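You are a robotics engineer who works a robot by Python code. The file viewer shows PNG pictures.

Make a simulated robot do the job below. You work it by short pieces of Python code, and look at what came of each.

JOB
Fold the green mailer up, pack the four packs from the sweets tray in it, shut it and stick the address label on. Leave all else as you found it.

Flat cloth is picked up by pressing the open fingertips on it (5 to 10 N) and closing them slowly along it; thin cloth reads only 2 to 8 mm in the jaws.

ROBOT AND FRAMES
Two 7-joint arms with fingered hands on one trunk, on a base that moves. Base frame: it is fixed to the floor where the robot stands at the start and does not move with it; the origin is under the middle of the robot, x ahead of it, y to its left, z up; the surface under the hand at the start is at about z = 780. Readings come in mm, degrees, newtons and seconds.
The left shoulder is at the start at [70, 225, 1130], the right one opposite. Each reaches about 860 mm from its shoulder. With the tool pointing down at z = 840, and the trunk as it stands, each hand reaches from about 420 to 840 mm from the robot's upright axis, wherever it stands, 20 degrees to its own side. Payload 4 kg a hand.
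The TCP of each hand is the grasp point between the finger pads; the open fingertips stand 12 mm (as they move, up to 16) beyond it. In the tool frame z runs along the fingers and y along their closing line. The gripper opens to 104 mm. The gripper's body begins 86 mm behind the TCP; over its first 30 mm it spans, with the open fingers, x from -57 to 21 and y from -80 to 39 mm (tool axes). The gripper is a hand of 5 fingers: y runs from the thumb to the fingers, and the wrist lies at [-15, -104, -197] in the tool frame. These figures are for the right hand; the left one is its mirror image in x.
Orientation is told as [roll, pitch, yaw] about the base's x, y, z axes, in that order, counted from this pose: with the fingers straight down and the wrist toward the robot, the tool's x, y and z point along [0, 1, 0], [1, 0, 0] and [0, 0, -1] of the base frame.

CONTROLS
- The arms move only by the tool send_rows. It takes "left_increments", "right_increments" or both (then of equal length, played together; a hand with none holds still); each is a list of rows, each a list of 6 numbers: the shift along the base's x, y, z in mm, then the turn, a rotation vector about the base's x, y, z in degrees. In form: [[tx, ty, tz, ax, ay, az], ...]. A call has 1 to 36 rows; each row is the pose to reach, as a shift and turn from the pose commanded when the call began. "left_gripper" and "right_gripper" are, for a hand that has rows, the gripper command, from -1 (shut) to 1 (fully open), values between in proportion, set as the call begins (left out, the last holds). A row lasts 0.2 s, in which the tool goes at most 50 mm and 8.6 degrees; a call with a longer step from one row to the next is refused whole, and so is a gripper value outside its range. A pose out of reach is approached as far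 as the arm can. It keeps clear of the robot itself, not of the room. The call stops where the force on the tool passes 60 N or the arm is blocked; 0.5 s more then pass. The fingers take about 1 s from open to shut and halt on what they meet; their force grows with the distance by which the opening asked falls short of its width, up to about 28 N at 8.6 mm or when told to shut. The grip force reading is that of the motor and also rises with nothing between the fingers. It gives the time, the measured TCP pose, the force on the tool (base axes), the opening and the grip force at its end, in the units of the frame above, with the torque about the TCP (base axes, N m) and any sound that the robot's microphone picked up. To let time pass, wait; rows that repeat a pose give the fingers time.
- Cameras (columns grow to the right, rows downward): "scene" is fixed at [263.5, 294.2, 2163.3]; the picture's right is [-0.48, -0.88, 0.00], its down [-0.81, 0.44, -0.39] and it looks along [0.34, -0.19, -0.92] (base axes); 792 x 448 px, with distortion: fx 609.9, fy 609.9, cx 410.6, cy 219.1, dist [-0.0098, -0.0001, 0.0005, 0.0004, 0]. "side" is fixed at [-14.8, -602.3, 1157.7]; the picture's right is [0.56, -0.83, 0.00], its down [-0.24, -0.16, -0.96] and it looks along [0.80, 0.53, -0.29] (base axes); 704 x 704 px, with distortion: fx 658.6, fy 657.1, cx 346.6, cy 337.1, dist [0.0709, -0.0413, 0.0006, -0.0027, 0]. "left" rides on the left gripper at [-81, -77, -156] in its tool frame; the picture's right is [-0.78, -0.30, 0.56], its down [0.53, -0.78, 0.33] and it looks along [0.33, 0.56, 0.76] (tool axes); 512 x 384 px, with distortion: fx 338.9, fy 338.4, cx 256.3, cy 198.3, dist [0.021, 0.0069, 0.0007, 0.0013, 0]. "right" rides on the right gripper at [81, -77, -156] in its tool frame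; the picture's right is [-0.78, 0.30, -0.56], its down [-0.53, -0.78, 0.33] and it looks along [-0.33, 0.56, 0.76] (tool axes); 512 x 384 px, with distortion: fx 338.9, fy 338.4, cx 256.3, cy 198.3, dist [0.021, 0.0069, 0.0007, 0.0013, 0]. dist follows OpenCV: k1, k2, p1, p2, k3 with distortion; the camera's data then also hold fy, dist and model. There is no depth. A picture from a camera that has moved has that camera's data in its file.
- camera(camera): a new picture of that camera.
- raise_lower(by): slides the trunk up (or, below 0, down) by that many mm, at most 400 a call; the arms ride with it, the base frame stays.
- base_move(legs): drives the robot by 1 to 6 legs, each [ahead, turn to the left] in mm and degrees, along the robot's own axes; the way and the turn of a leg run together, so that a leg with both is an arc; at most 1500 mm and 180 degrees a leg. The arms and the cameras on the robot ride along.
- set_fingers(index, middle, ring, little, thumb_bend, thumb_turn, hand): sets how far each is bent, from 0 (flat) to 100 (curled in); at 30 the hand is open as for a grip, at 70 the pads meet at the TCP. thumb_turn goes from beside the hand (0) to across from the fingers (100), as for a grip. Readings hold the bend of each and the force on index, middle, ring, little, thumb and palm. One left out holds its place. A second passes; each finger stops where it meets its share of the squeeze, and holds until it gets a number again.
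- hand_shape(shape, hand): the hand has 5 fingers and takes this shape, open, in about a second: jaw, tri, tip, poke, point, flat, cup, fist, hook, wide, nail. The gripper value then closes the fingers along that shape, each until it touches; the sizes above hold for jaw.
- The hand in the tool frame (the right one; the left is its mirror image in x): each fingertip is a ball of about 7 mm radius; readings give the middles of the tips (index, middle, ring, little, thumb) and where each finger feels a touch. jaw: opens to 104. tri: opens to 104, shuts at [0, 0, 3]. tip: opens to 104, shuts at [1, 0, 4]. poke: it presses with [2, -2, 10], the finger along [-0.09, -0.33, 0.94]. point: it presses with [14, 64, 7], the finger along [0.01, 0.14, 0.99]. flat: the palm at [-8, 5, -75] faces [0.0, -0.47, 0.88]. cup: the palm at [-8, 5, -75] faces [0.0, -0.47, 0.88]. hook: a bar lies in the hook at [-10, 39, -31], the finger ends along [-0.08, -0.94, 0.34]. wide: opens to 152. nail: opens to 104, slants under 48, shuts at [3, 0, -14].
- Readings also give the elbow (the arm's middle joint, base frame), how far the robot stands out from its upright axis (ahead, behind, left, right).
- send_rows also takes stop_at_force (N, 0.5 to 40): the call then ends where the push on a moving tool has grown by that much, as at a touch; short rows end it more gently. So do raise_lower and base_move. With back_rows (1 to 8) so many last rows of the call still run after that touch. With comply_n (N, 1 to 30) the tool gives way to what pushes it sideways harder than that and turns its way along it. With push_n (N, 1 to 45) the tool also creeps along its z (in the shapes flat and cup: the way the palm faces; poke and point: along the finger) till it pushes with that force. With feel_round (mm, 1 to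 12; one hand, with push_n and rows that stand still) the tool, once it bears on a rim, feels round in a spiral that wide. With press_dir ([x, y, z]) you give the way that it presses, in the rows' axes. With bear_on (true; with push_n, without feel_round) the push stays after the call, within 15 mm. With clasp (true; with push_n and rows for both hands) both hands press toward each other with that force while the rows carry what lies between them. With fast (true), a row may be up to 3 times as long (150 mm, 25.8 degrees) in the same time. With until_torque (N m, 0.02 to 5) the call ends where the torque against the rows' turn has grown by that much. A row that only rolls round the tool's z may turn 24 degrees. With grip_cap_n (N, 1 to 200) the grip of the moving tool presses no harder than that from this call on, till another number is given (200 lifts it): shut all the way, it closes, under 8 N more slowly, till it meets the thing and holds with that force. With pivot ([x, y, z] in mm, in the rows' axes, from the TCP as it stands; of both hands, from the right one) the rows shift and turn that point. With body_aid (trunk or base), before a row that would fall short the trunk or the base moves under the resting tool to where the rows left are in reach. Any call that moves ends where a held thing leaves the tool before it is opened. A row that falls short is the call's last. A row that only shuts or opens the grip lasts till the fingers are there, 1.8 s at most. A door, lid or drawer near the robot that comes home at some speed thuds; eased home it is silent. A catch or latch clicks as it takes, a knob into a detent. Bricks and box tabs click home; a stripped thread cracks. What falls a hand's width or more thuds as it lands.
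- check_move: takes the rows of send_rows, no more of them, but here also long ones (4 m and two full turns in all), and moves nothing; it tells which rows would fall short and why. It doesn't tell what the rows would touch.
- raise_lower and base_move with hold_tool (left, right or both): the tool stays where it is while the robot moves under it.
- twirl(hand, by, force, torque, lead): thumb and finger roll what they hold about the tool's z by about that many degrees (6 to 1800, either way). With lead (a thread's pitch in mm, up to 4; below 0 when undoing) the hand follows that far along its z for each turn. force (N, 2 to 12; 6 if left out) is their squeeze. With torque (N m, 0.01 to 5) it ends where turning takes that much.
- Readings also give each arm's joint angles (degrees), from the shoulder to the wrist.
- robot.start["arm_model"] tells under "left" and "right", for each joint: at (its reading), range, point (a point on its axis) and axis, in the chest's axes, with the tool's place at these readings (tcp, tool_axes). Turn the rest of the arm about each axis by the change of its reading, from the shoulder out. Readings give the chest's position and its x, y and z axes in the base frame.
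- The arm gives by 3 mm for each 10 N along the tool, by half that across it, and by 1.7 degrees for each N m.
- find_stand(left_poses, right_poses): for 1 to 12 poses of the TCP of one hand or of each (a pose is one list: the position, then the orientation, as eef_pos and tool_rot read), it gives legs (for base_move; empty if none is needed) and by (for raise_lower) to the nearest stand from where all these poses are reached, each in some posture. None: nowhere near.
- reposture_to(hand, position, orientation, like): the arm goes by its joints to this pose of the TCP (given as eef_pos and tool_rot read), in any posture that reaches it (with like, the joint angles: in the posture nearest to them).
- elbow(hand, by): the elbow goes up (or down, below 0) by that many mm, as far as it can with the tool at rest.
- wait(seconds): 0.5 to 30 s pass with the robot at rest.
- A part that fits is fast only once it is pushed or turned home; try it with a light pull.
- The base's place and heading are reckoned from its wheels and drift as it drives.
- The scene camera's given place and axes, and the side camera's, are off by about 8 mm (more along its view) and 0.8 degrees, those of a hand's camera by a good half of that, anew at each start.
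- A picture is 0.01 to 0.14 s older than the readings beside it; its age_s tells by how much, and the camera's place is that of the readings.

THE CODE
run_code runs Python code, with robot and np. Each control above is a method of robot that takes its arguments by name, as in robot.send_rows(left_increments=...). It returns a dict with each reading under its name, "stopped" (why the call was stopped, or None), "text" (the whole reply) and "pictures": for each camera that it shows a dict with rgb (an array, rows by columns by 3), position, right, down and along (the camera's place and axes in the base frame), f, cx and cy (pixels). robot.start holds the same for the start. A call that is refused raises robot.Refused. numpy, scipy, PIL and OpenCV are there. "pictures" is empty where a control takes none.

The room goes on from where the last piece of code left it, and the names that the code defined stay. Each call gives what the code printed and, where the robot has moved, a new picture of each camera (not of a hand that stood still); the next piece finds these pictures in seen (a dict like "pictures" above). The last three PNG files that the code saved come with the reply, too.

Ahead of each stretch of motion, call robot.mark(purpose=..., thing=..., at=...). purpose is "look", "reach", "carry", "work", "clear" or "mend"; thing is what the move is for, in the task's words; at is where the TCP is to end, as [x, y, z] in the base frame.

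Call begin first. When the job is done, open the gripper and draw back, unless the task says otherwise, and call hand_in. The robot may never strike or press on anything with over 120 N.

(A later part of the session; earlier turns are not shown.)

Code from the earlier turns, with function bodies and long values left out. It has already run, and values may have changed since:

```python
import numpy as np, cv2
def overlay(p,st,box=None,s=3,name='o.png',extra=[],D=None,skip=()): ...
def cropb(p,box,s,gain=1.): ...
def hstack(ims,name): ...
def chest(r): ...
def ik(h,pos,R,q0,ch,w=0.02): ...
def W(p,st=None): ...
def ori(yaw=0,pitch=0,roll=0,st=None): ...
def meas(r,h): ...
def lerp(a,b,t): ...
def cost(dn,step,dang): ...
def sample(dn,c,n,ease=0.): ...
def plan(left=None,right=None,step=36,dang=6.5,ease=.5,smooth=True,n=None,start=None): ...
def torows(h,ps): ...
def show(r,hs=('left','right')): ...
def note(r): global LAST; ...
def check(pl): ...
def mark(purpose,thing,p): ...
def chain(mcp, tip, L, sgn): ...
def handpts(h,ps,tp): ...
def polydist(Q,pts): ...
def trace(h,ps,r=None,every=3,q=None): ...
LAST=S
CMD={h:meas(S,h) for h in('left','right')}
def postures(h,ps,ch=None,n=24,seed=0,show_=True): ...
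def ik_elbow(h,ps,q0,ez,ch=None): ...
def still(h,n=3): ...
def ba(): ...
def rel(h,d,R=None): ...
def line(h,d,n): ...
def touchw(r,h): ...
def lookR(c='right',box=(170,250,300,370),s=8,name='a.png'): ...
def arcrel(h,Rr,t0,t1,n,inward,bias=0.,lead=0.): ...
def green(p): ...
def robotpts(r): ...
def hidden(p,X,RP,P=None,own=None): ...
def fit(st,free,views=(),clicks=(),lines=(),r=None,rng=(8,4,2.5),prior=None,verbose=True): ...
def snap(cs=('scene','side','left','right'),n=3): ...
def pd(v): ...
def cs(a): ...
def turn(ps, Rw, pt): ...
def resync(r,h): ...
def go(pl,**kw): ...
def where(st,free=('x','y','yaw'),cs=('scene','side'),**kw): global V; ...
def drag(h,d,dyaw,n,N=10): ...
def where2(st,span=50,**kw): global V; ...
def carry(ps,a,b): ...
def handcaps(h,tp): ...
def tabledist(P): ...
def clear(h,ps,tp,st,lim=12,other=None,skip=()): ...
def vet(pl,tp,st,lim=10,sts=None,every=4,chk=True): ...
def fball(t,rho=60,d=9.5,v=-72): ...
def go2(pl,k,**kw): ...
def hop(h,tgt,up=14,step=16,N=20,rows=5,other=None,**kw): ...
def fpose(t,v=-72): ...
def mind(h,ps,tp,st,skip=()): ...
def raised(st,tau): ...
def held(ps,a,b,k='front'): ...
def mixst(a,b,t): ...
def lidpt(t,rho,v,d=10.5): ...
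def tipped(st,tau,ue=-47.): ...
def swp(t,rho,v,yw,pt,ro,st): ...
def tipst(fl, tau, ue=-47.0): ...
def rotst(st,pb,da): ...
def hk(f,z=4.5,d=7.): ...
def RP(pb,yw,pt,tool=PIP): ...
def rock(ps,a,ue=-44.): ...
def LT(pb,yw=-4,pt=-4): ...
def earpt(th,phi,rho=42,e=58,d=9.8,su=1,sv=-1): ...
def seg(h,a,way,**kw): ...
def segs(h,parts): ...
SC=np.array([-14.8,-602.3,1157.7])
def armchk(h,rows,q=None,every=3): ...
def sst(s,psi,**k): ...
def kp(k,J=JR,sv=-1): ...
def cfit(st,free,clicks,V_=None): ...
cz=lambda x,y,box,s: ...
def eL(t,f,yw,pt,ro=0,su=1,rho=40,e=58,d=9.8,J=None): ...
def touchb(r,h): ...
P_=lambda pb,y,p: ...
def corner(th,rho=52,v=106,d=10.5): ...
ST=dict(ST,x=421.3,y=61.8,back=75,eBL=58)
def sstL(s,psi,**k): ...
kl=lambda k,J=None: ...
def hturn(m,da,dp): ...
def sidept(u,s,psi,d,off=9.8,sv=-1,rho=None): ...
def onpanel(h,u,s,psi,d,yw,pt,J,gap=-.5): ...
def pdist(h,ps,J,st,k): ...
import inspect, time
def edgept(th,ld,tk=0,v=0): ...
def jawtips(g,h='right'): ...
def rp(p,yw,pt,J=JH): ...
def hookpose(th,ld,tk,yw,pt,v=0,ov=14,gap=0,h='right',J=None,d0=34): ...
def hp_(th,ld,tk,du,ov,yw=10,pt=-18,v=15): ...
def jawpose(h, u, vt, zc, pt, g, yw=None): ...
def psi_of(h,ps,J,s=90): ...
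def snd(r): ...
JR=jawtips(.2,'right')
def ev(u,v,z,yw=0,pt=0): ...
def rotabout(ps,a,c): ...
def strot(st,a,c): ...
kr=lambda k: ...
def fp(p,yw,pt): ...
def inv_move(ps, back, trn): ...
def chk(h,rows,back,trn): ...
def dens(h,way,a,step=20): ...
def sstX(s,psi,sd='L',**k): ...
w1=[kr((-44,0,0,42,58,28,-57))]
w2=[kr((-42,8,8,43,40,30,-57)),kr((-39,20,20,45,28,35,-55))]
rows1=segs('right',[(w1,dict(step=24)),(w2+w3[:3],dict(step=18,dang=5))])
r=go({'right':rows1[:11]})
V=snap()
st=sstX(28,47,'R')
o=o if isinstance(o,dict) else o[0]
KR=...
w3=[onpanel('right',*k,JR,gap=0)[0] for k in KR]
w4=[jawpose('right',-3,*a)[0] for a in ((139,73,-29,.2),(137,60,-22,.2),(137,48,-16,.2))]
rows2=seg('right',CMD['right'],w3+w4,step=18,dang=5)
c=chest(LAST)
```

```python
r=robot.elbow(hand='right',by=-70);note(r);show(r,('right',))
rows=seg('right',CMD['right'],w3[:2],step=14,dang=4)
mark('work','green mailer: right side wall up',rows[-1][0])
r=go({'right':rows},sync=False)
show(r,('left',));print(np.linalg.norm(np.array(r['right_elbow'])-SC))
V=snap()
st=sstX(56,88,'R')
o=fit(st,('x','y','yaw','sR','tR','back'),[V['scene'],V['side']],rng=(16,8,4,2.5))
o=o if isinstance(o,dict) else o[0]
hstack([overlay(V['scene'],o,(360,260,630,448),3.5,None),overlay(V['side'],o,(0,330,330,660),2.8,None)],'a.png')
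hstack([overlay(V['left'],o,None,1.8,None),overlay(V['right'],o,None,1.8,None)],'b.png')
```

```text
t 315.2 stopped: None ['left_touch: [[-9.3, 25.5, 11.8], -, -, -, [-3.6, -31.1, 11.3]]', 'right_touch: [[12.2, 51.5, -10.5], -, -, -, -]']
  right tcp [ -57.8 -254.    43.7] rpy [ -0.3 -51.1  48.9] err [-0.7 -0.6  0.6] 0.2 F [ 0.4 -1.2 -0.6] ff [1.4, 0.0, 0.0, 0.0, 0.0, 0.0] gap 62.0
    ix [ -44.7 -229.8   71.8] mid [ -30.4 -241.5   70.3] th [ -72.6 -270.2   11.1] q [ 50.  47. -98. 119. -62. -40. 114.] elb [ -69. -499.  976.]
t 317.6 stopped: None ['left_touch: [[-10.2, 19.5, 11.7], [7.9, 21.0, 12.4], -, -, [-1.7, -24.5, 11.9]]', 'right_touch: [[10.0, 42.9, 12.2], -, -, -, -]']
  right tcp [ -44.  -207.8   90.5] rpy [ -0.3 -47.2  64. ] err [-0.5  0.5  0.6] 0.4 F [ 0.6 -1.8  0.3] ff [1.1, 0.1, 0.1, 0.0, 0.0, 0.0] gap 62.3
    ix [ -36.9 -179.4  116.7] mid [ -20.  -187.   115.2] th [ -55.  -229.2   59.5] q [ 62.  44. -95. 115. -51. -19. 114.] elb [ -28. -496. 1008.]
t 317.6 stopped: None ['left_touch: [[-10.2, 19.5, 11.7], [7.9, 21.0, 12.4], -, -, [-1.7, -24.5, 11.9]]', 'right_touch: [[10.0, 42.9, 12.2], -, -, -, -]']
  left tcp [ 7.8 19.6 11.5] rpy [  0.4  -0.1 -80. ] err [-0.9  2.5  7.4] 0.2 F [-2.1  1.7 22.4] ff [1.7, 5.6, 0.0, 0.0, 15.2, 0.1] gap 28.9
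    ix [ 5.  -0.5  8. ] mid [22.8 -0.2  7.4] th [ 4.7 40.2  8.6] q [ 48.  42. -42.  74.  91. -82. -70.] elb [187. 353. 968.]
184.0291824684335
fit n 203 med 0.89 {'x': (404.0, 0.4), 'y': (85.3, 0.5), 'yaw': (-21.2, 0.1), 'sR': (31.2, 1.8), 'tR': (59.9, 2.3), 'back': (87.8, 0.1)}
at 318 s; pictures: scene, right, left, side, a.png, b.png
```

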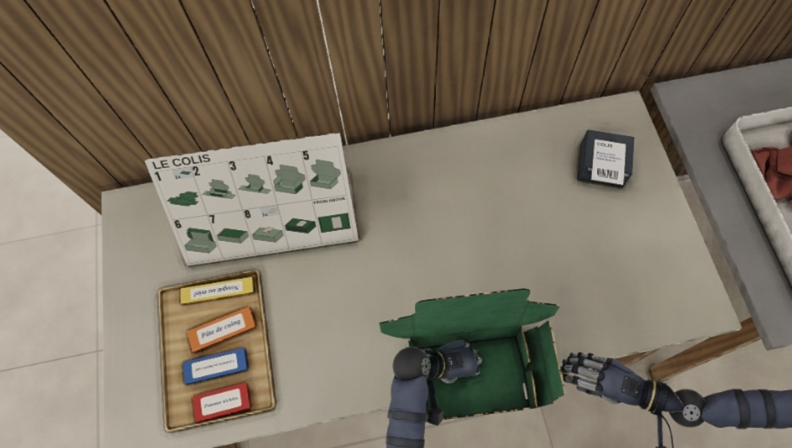

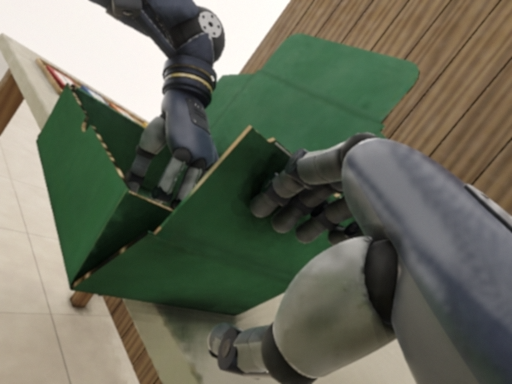

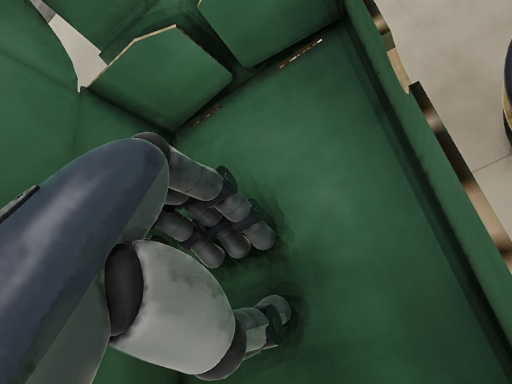

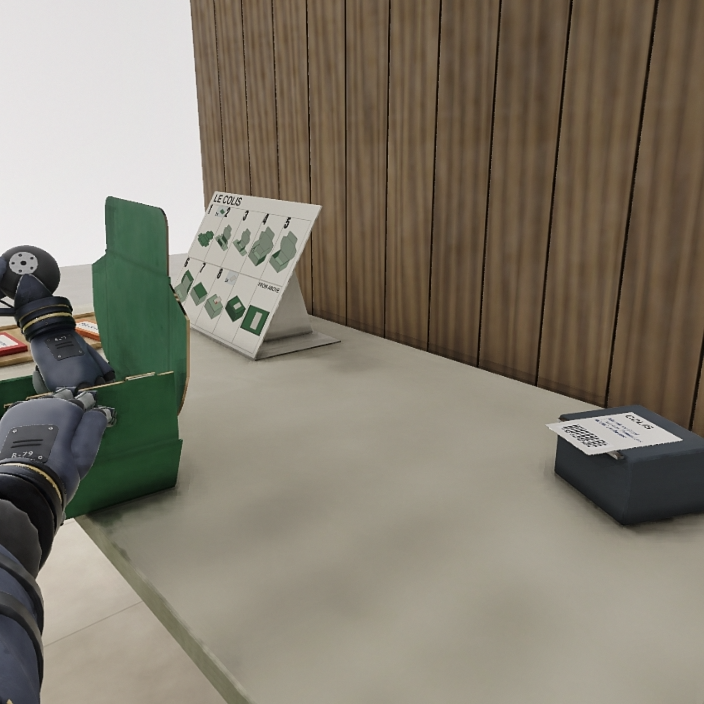

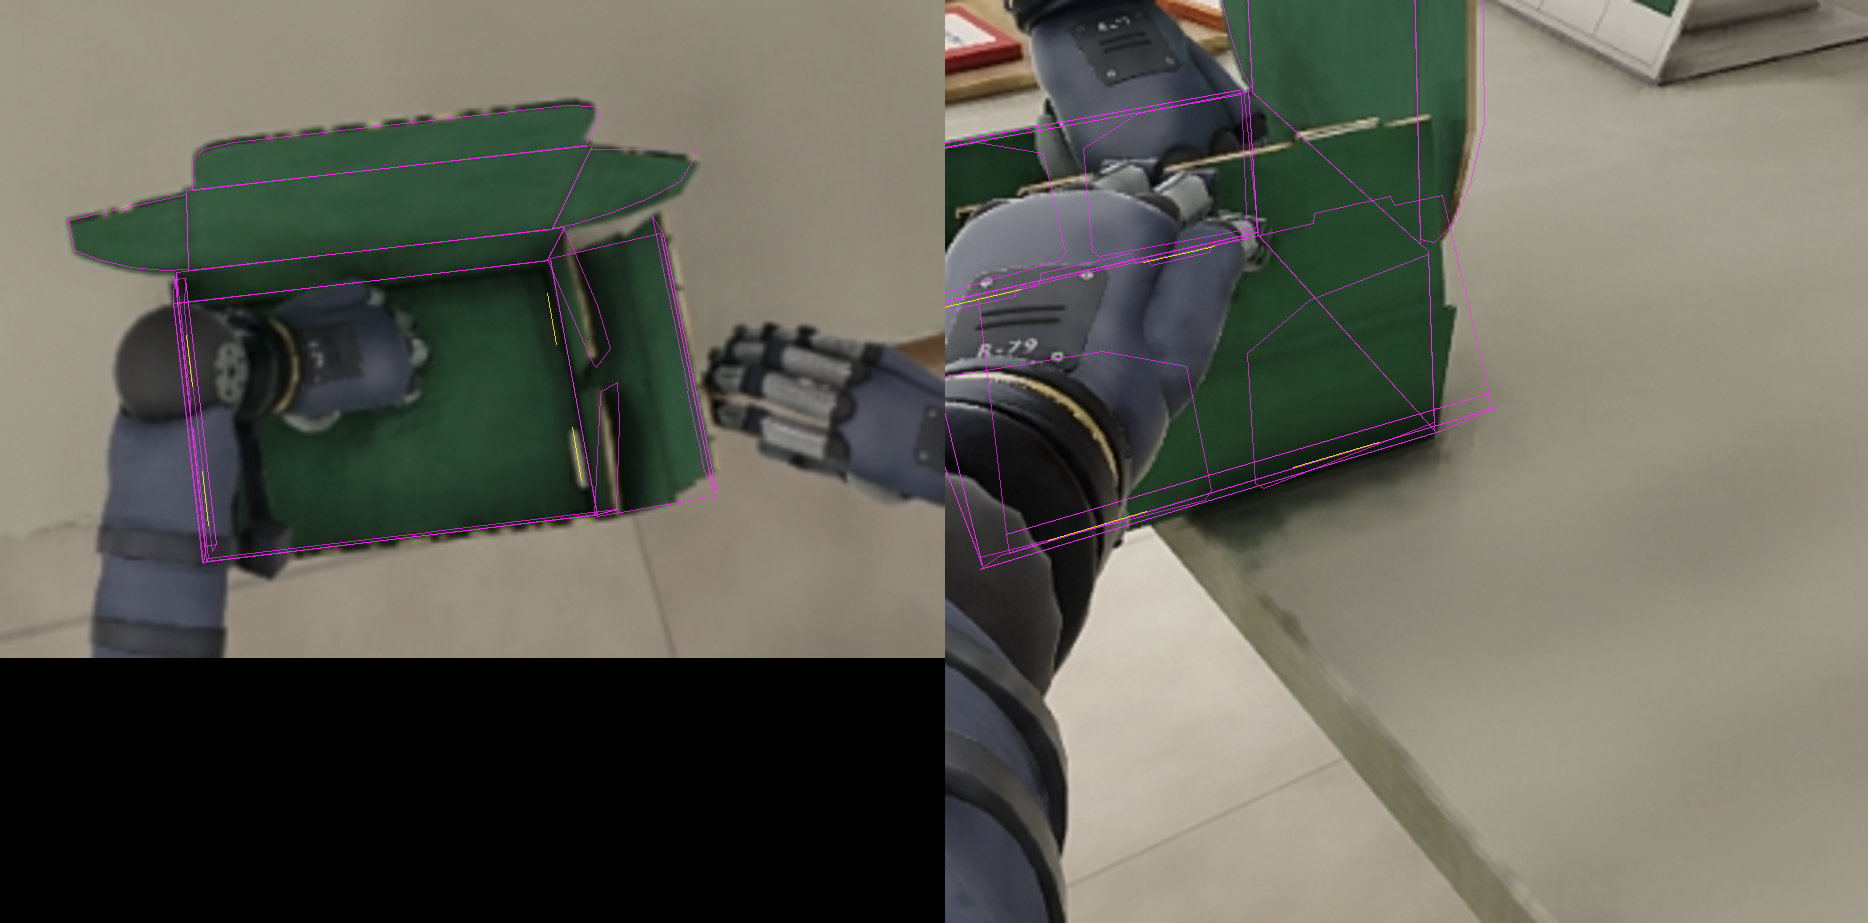

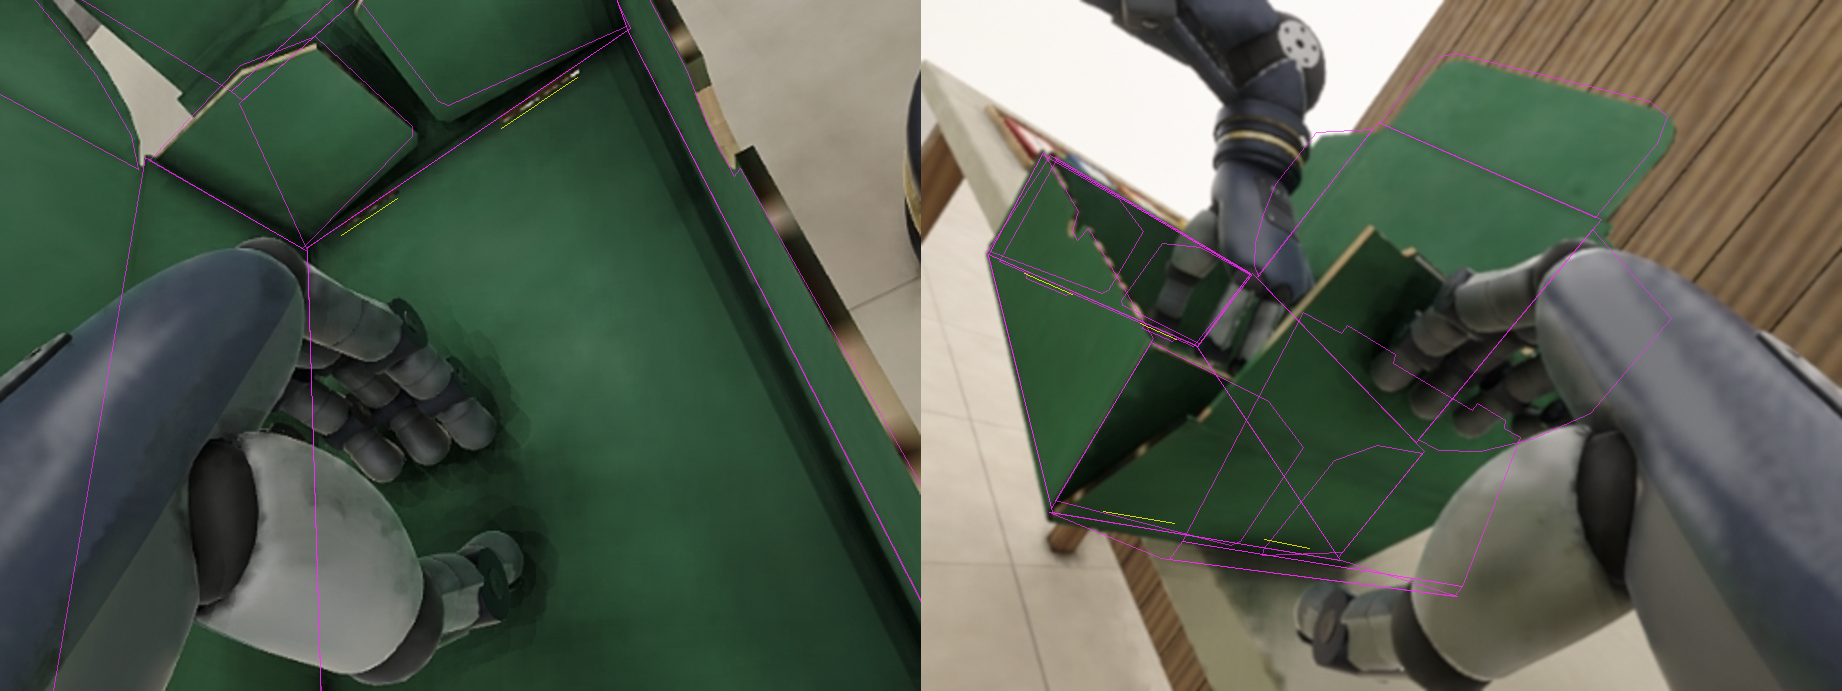

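```python
ST.update(x=403,y=85.6,yaw=-21.5,back=86,front=85)
KR=[(-15,71,99,47,71,-45),(-9,83,112,49,77,-44),(-2,89,128,50,82,-43),(4,90,145,49,86,-40),(7,90,163,48,88,-35)]
w3=[onpanel('right',*k,JR,gap=0)[0] for k in KR]
w4=[jawpose('right',-3,*a)[0] for a in ((140,73,-29,.2),(138.5,60,-22,.2),(138,48,-16,.2))]
rows=segs('right',[(w3+w4,dict(step=11,dang=3))]);print(len(rows))
c=robot.check_move(right_increments=torows('right',rows));print(c['text'][:60])
mark('work','green mailer: right inner wall over the ears and down',rows[-1][0])
r=go({'right':rows},sync=False)
show(r,('left',))
V=snap()
st=sstX(90,213,'R')
hstack([overlay(V['scene'],st,(360,260,630,448),3.5,None),overlay(V['side'],st,(0,330,330,660),2.8,None)],'a.png')
hstack([overlay(V['left'],st,None,1.8,None),overlay(V['right'],st,None,1.8,None)],'b.png')
```

```text
21
every row is in reach
right fingertips at the last pose, as 
t 322.3 stopped: None ['left_touch: [[-9.6, 25.3, 12.1], -, -, -, [-3.2, -26.8, 11.3]]', 'right_touch: [[6.2, 35.1, 9.1], [-11.1, 36.9, 11.5], -, -, [0.2, -33.2, 5.2]]']
  right tcp [ -2.9 -99.   49.5] rpy [ -0.2 -16.2  90.1] err [0.4 2.2 1.5] 0.3 F [ 0.1 -0.5  2. ] ff [0.9, 0.9, 0.0, 0.1, 0.5, 0.0] gap 62.6
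    ix [ -9.1 -60.9  57.2] mid [  6.7 -60.6  57.2] th [  -3.  -136.    35.9] q [  83.   13. -105.   76.  -56.   26.  134.] elb [ 113. -368. 1087.]
t 322.3 stopped: None ['left_touch: [[-9.6, 25.3, 12.1], -, -, -, [-3.2, -26.8, 11.3]]', 'right_touch: [[6.2, 35.1, 9.1], [-11.1, 36.9, 11.5], -, -, [0.2, -33.2, 5.2]]']
  left tcp [10.  17.6 12.6] rpy [  0.7   0.1 -80.4] err [1.4 0.2 8.5] 0.3 F [ 1.8 -3.3 23.2] ff [4.4, 0.1, 0.0, 0.0, 18.4, 0.1] gap 32.9
    ix [ 8.6 -6.6  9.3] mid [24.4 -3.6  8.7] th [ 5.9 41.9  9.4] q [ 48.  42. -42.  74.  90. -82. -70.] elb [185. 353. 970.]
at 322 s; pictures: scene, right, left, side, a.png, b.png
```

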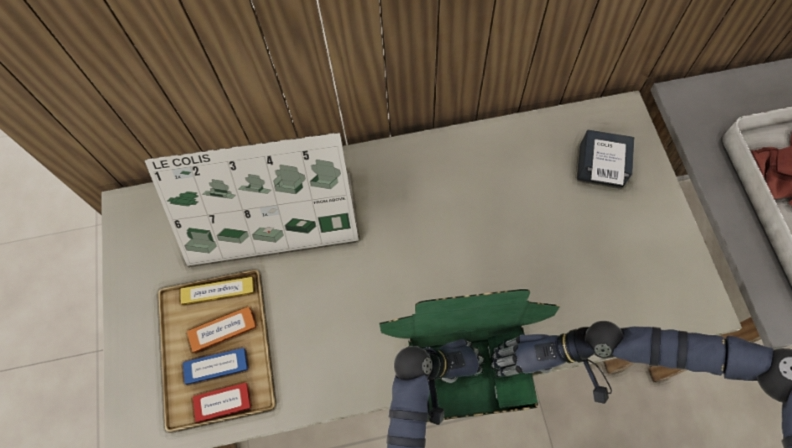

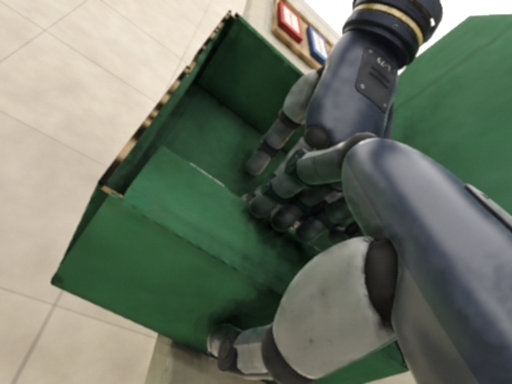

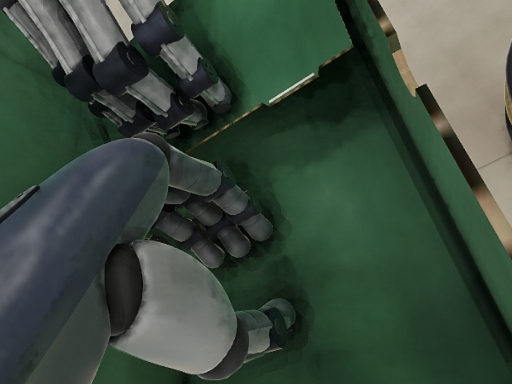

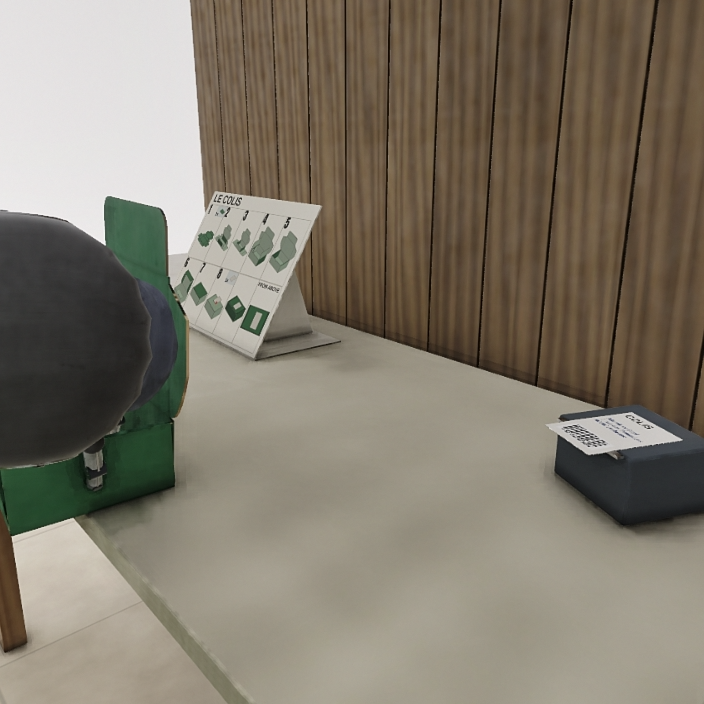

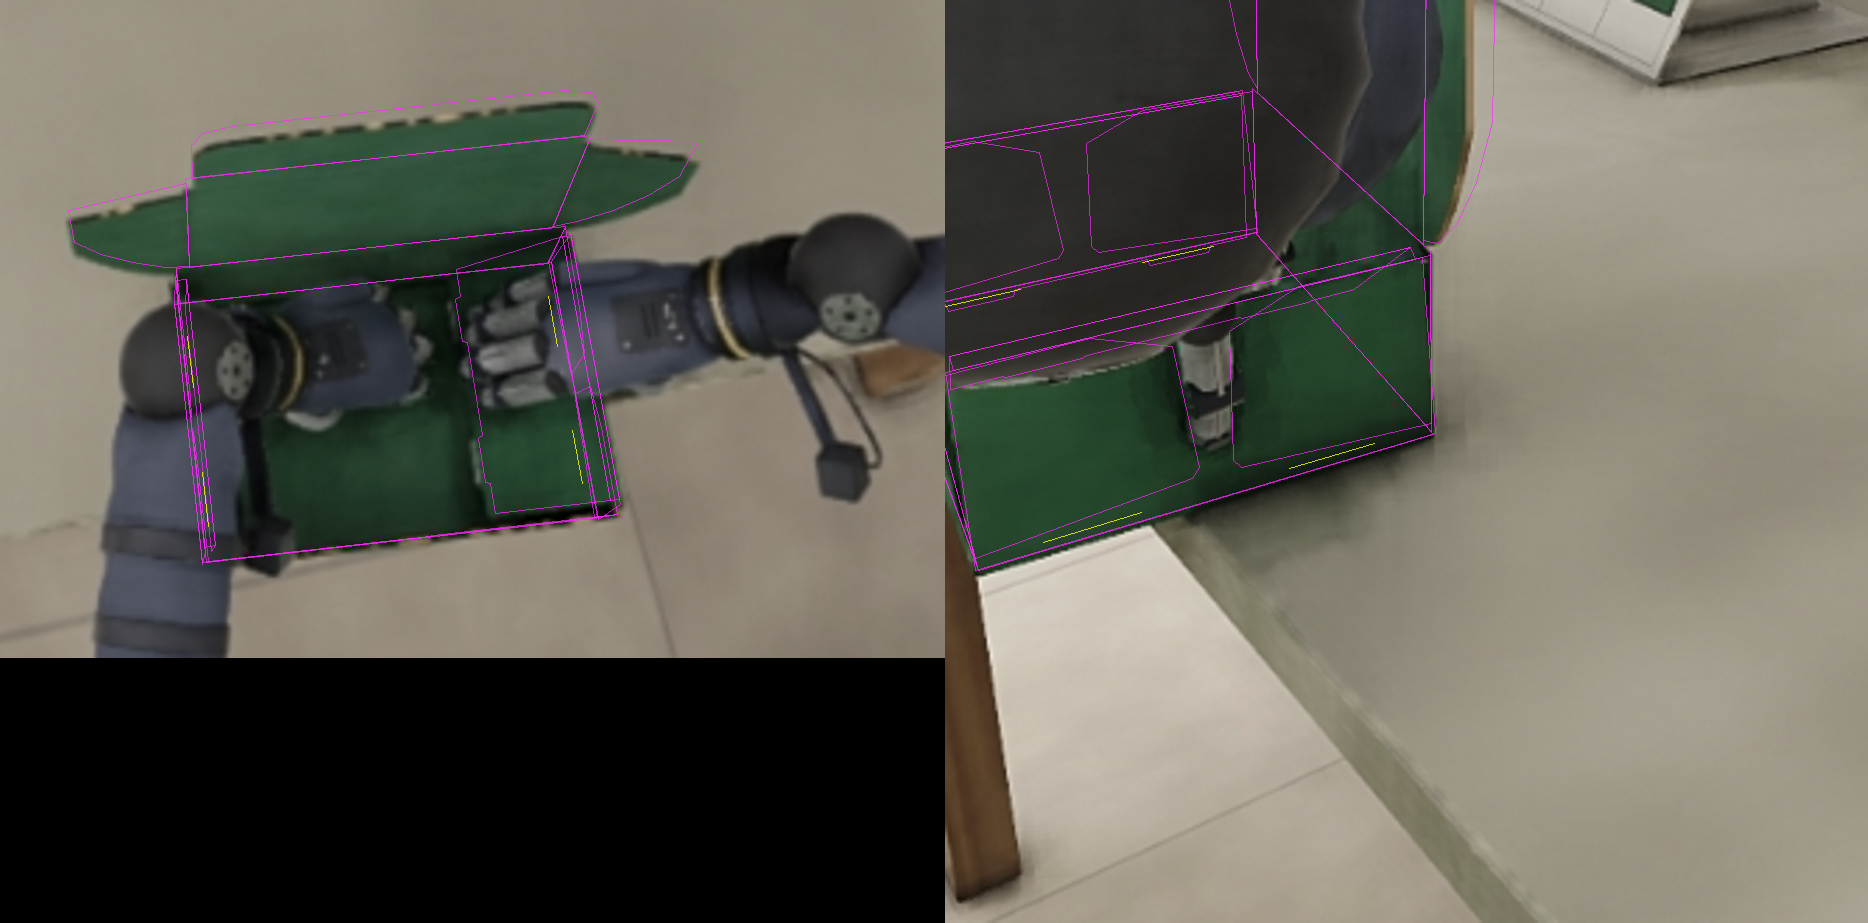

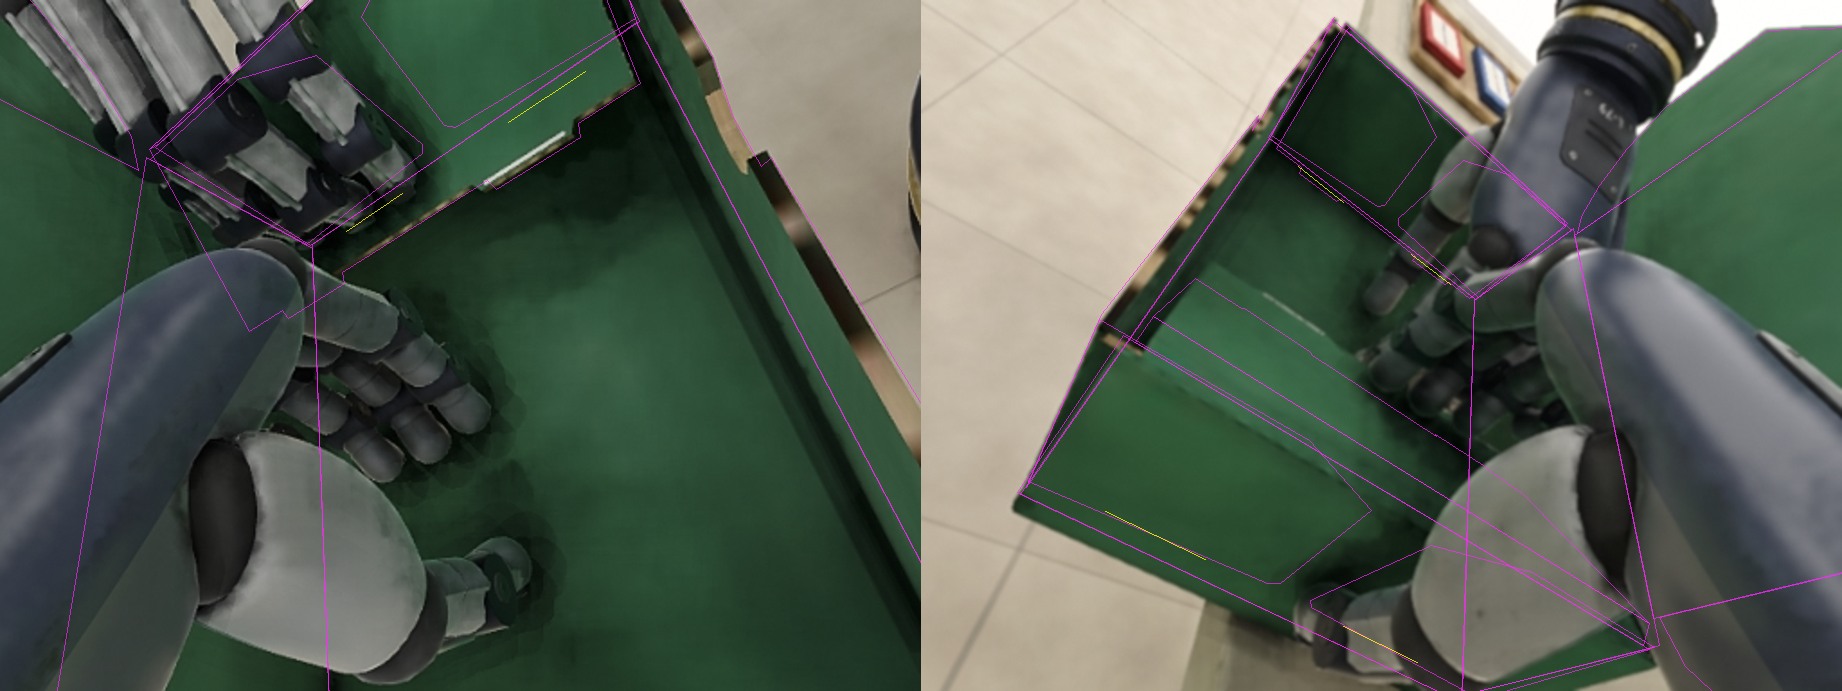

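```python
m=meas(LAST,'right');CMD['right']=m
p4=(W([-2,-124,28]),ori(90,0))
rl=[lerp(m,p4,t) for t in (.25,.5,.75,.93,1,1,1)]
mark('work','green mailer: right inner wall out against the ears',p4[0])
r=go({'right':rl},right_gripper=-1,grip_cap_n=200,sync=False)
show(r,('left',));print(snd(r),r['right_grasp_force'])
V=snap()
st=sstX(90,270,'R')
hstack([cropb(V['left'],(130,0,390,200),3.5,1.8),overlay(V['right'],st,None,1.8,None)],'b.png')
```

```text
t 323.6 stopped: stopped in row 4 (right hand): the held thing left the tool; the commanded pose is now the measured one ['left_touch: [[-9.9, 24.6, 12.1], -, -, -, [-4.2, -27.8, 12.6]]', 'right_touch: [[6.3, 25.5, 6.8], [-11.4, 25.2, 6.8], -, -, [-0.5, -18.9, 3.1]]']
  right tcp [  -3.3 -114.2   35.4] rpy [-0.5 -7.  90.1] err [0. 0. 0.] 0.0 F [ 1.   1.  -0.4] ff [1.6, 0.4, 0.1, 0.0, 1.4, 0.0] gap 43.7
    ix [ -9.2 -83.7  34.7] mid [  7.1 -82.7  35.9] th [  -3.5 -138.7   28.9] q [  89.    9. -112.   76.  -59.   29.  142.] elb [ 126. -352. 1113.]
t 323.6 stopped: stopped in row 4 (right hand): the held thing left the tool; the commanded pose is now the measured one ['left_touch: [[-9.9, 24.6, 12.1], -, -, -, [-4.2, -27.8, 12.6]]', 'right_touch: [[6.3, 25.5, 6.8], [-11.4, 25.2, 6.8], -, -, [-0.5, -18.9, 3.1]]']
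  left tcp [10.2 16.6 12.4] rpy [  0.7  -0.5 -80.3] err [ 1.6 -0.9  8.3] 0.6 F [ 3.4 -3.  23. ] ff [9.2, 0.1, 0.1, 0.1, 13.4, 0.0] gap 32.9
    ix [ 8.4 -7.2  8. ] mid [24.7 -4.6  8.7] th [ 5.6 40.9  8.6] q [ 48.  42. -42.  74.  91. -82. -70.] elb [184. 354. 967.]
[] 5.0
at 324 s; pictures: scene, right, side, b.png
```

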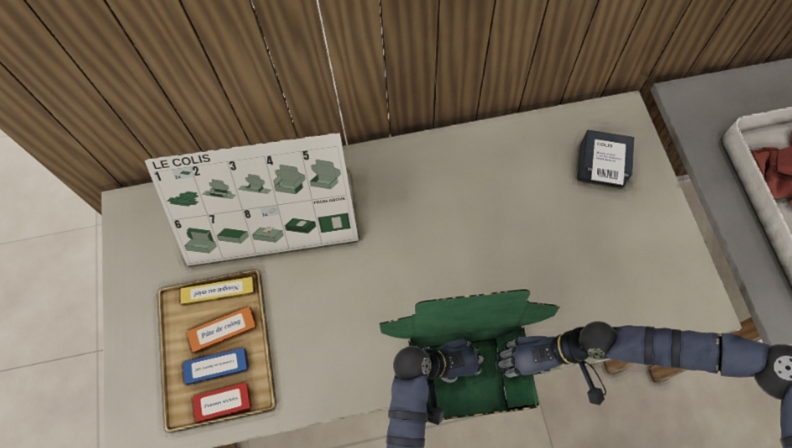

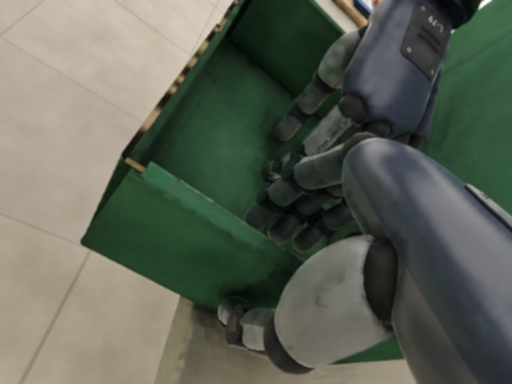

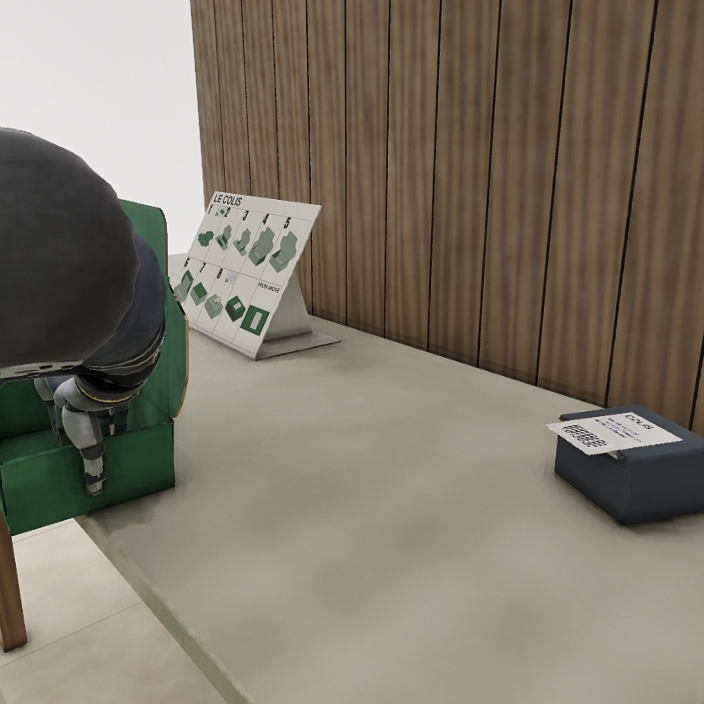

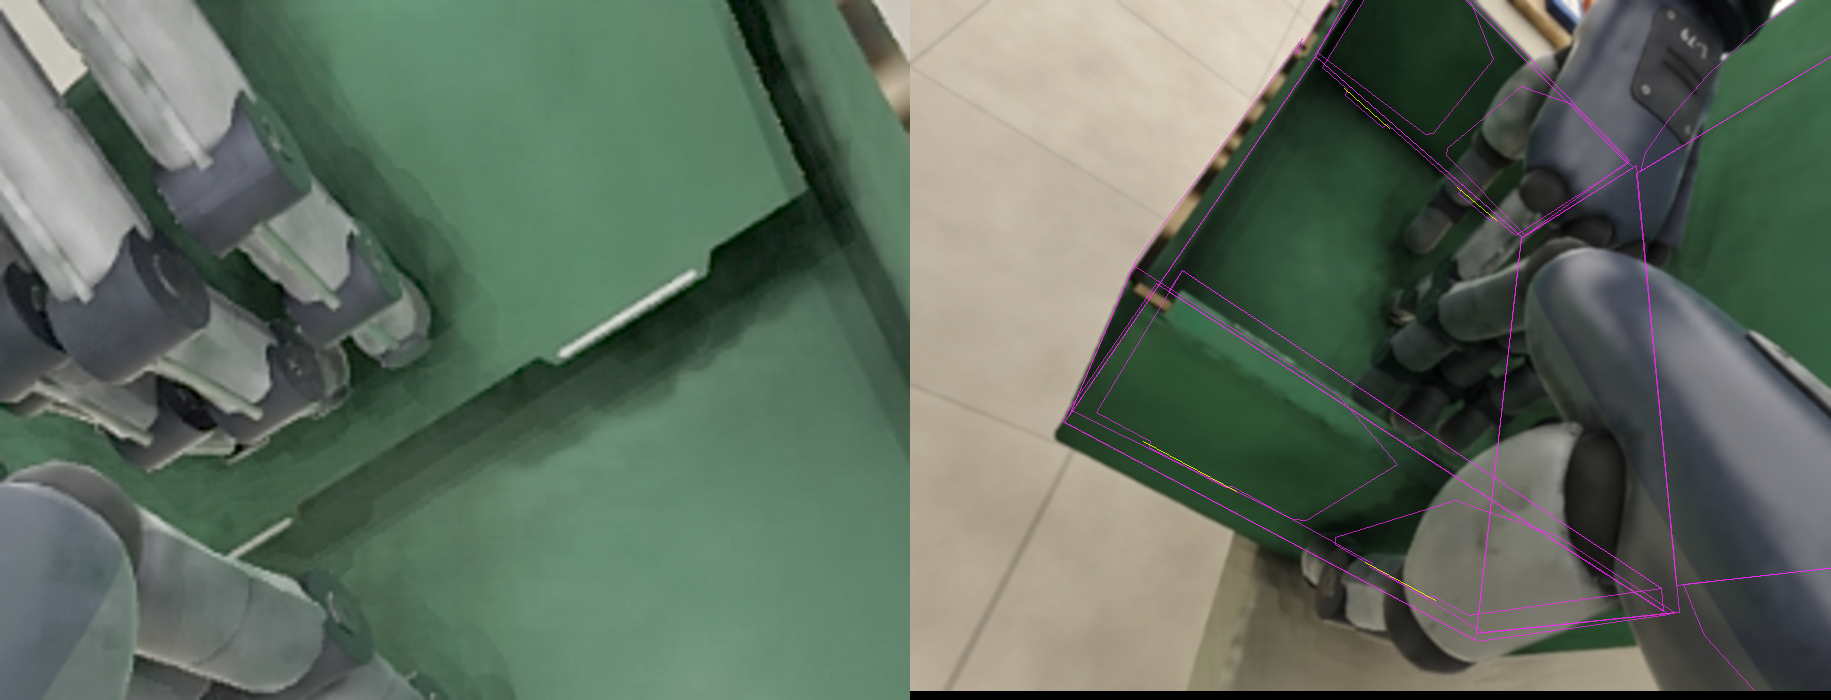

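```python
m=meas(LAST,'right');CMD['right']=m
p4=(W([-2,-123,28]),ori(90,0))
rl=[lerp(m,p4,t) for t in (.2,.45,.75,1,1,1,1,1)]
r=go({'right':rl},right_gripper=-1,grip_cap_n=200,sync=False)
show(r,('left',));print(snd(r),r['right_grasp_force'])
V=snap()
st=sstX(90,270,'R')
hstack([cropb(V['left'],(130,0,390,200),3.5,1.8),overlay(V['right'],st,None,1.8,None)],'b.png')
```

```text
t 325.9 stopped: None ['left_touch: [[-9.7, 23.0, 12.0], -, -, -, [-4.1, -25.8, 12.0]]', 'right_touch: [[5.9, 15.2, 4.8], [-10.5, 14.8, 4.5], [-27.6, 14.6, 0.8], -, [-0.3, -9.2, 2.6]]']
  right tcp [  -2.9 -121.3   30.1] rpy [ 0.  -0.1 90.1] err [-0.9  1.7  2.1] 0.1 F [-0.9 -1.6  5.6] ff [10.1, 5.7, 0.4, 0.0, 17.1, 0.0] gap 23.0
    ix [  -9.6 -101.7   27.1] mid [   8.  -101.6   25.8] th [  -2.9 -135.9   27.8] q [  92.    6. -115.   73.  -59.   33.  146.] elb [ 131. -334. 1130.]
t 325.9 stopped: None ['left_touch: [[-9.7, 23.0, 12.0], -, -, -, [-4.1, -25.8, 12.0]]', 'right_touch: [[5.9, 15.2, 4.8], [-10.5, 14.8, 4.5], [-27.6, 14.6, 0.8], -, [-0.3, -9.2, 2.6]]']
  left tcp [ 9.6 18.8 12.1] rpy [  0.7  -0.3 -80.3] err [0.9 1.4 8. ] 0.4 F [ 1.3 -3.1 22.2] ff [5.4, 0.0, 0.1, 0.0, 16.8, 0.0] gap 31.2
    ix [ 7.2 -4.5  7.6] mid [24.3 -1.8  8.7] th [ 6.  41.8  8.6] q [ 48.  42. -42.  74.  91. -82. -70.] elb [185. 353. 971.]
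[] 23.9
at 327 s; pictures: scene, right, side, b.png
```

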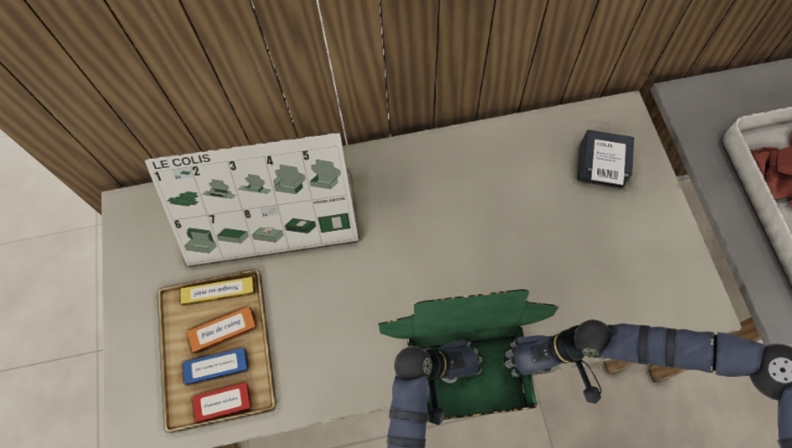

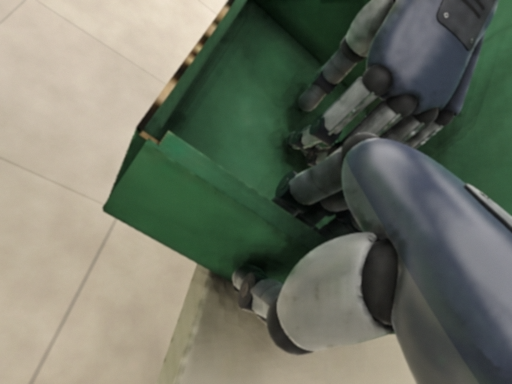

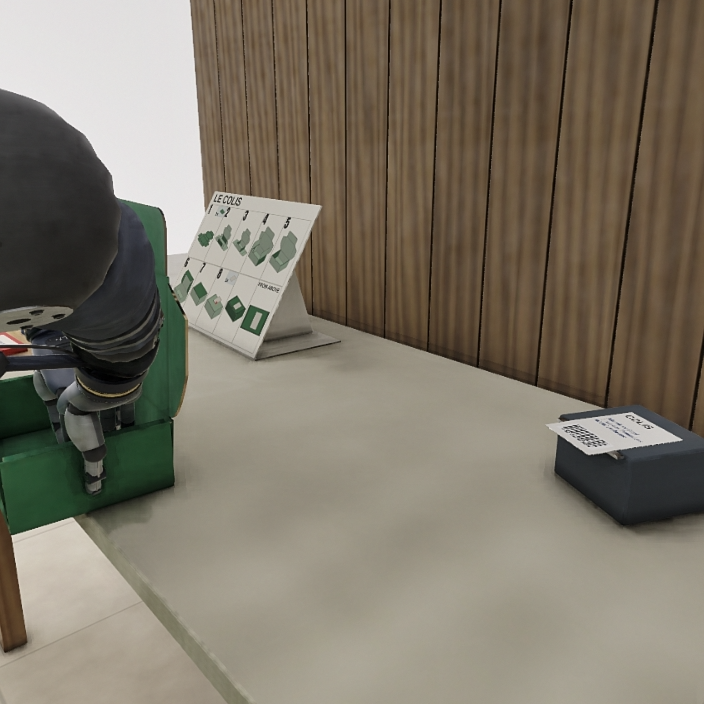

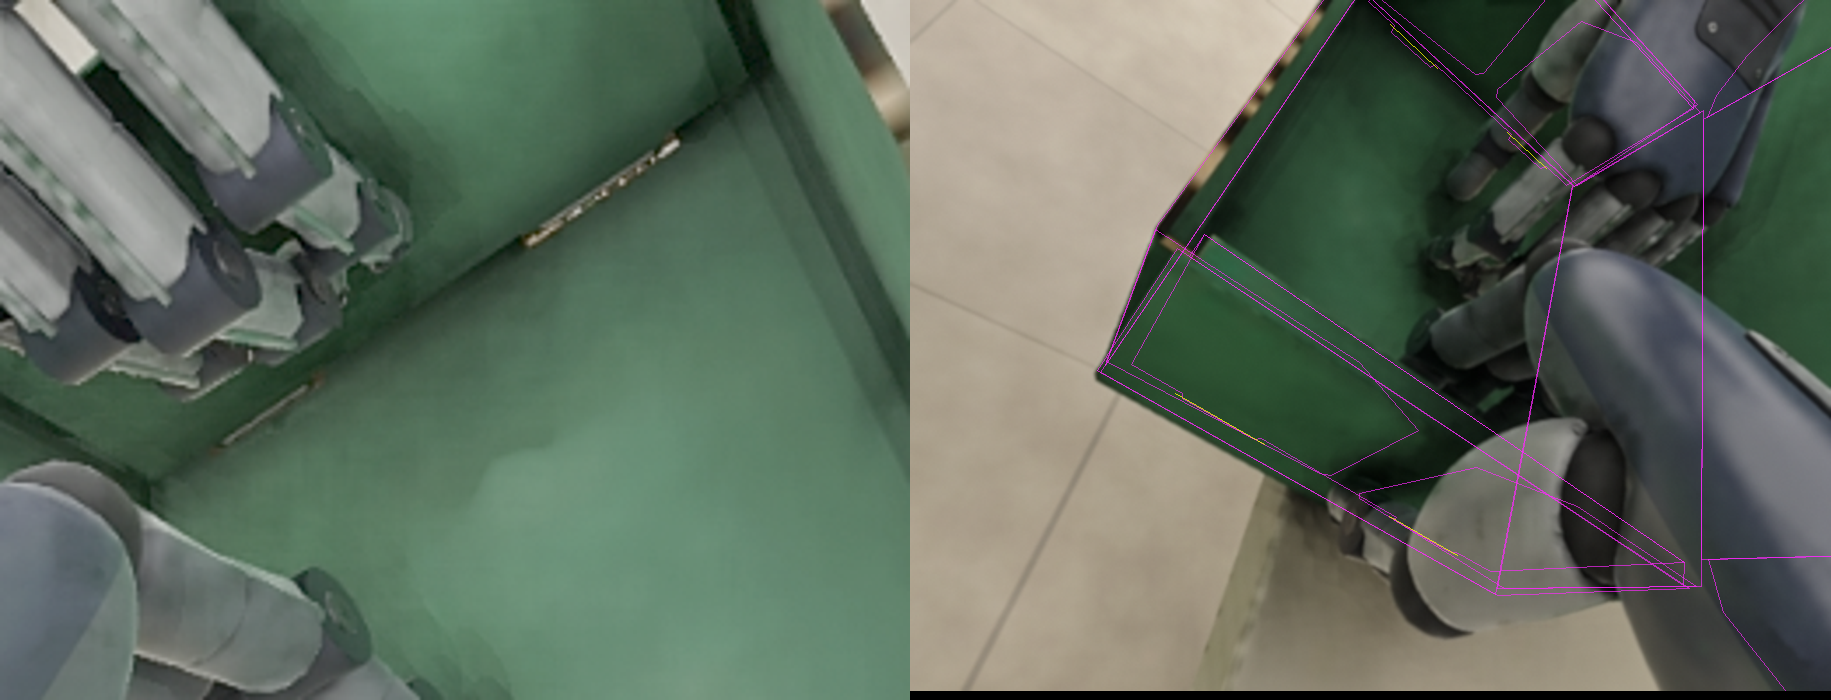

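```python
RR=ori(90,0)
m=meas(LAST,'right');CMD['right']=m
way=[(W([-2,-124,48]),RR),(W([0,-124.5,88]),RR),(W([5,-133,101]),RR),(W([9,-143.5,97]),RR)]
rl=seg('right',m,way,step=22,dang=4)
mark('reach','green mailer: top of the right wall',way[-1][0])
r=go({'right':rl},right_gripper=-.4)
print(snd(r))
V=snap()
st=sstX(90,270,'R')
hstack([cropb(V['left'],(130,0,390,200),3.5,1.8),overlay(V['right'],st,None,1.8,None)],'b.png')
```

```text
t 328.3 stopped: None ['left_touch: [[-9.9, 23.5, 12.1], -, -, -, [-4.0, -26.5, 11.8]]']
  right tcp [   9.6 -145.2   95.3] rpy [ 0.1  0.  90. ] err [ 0.6 -1.7 -1.7] 0.1 F [-0.4  0.5  0.4] ff [0.0, 0.1, 0.0, 0.0, 0.0, 0.0] gap 30.9
    ix [   3.5 -122.5   90.6] mid [  20.8 -123.8   91.3] th [   9.9 -168.    92.8] q [  98.   11. -112.   77.  -56.   39.  146.] elb [ 120. -361. 1166.]
[]
at 328 s; pictures: scene, right, side, b.png
```

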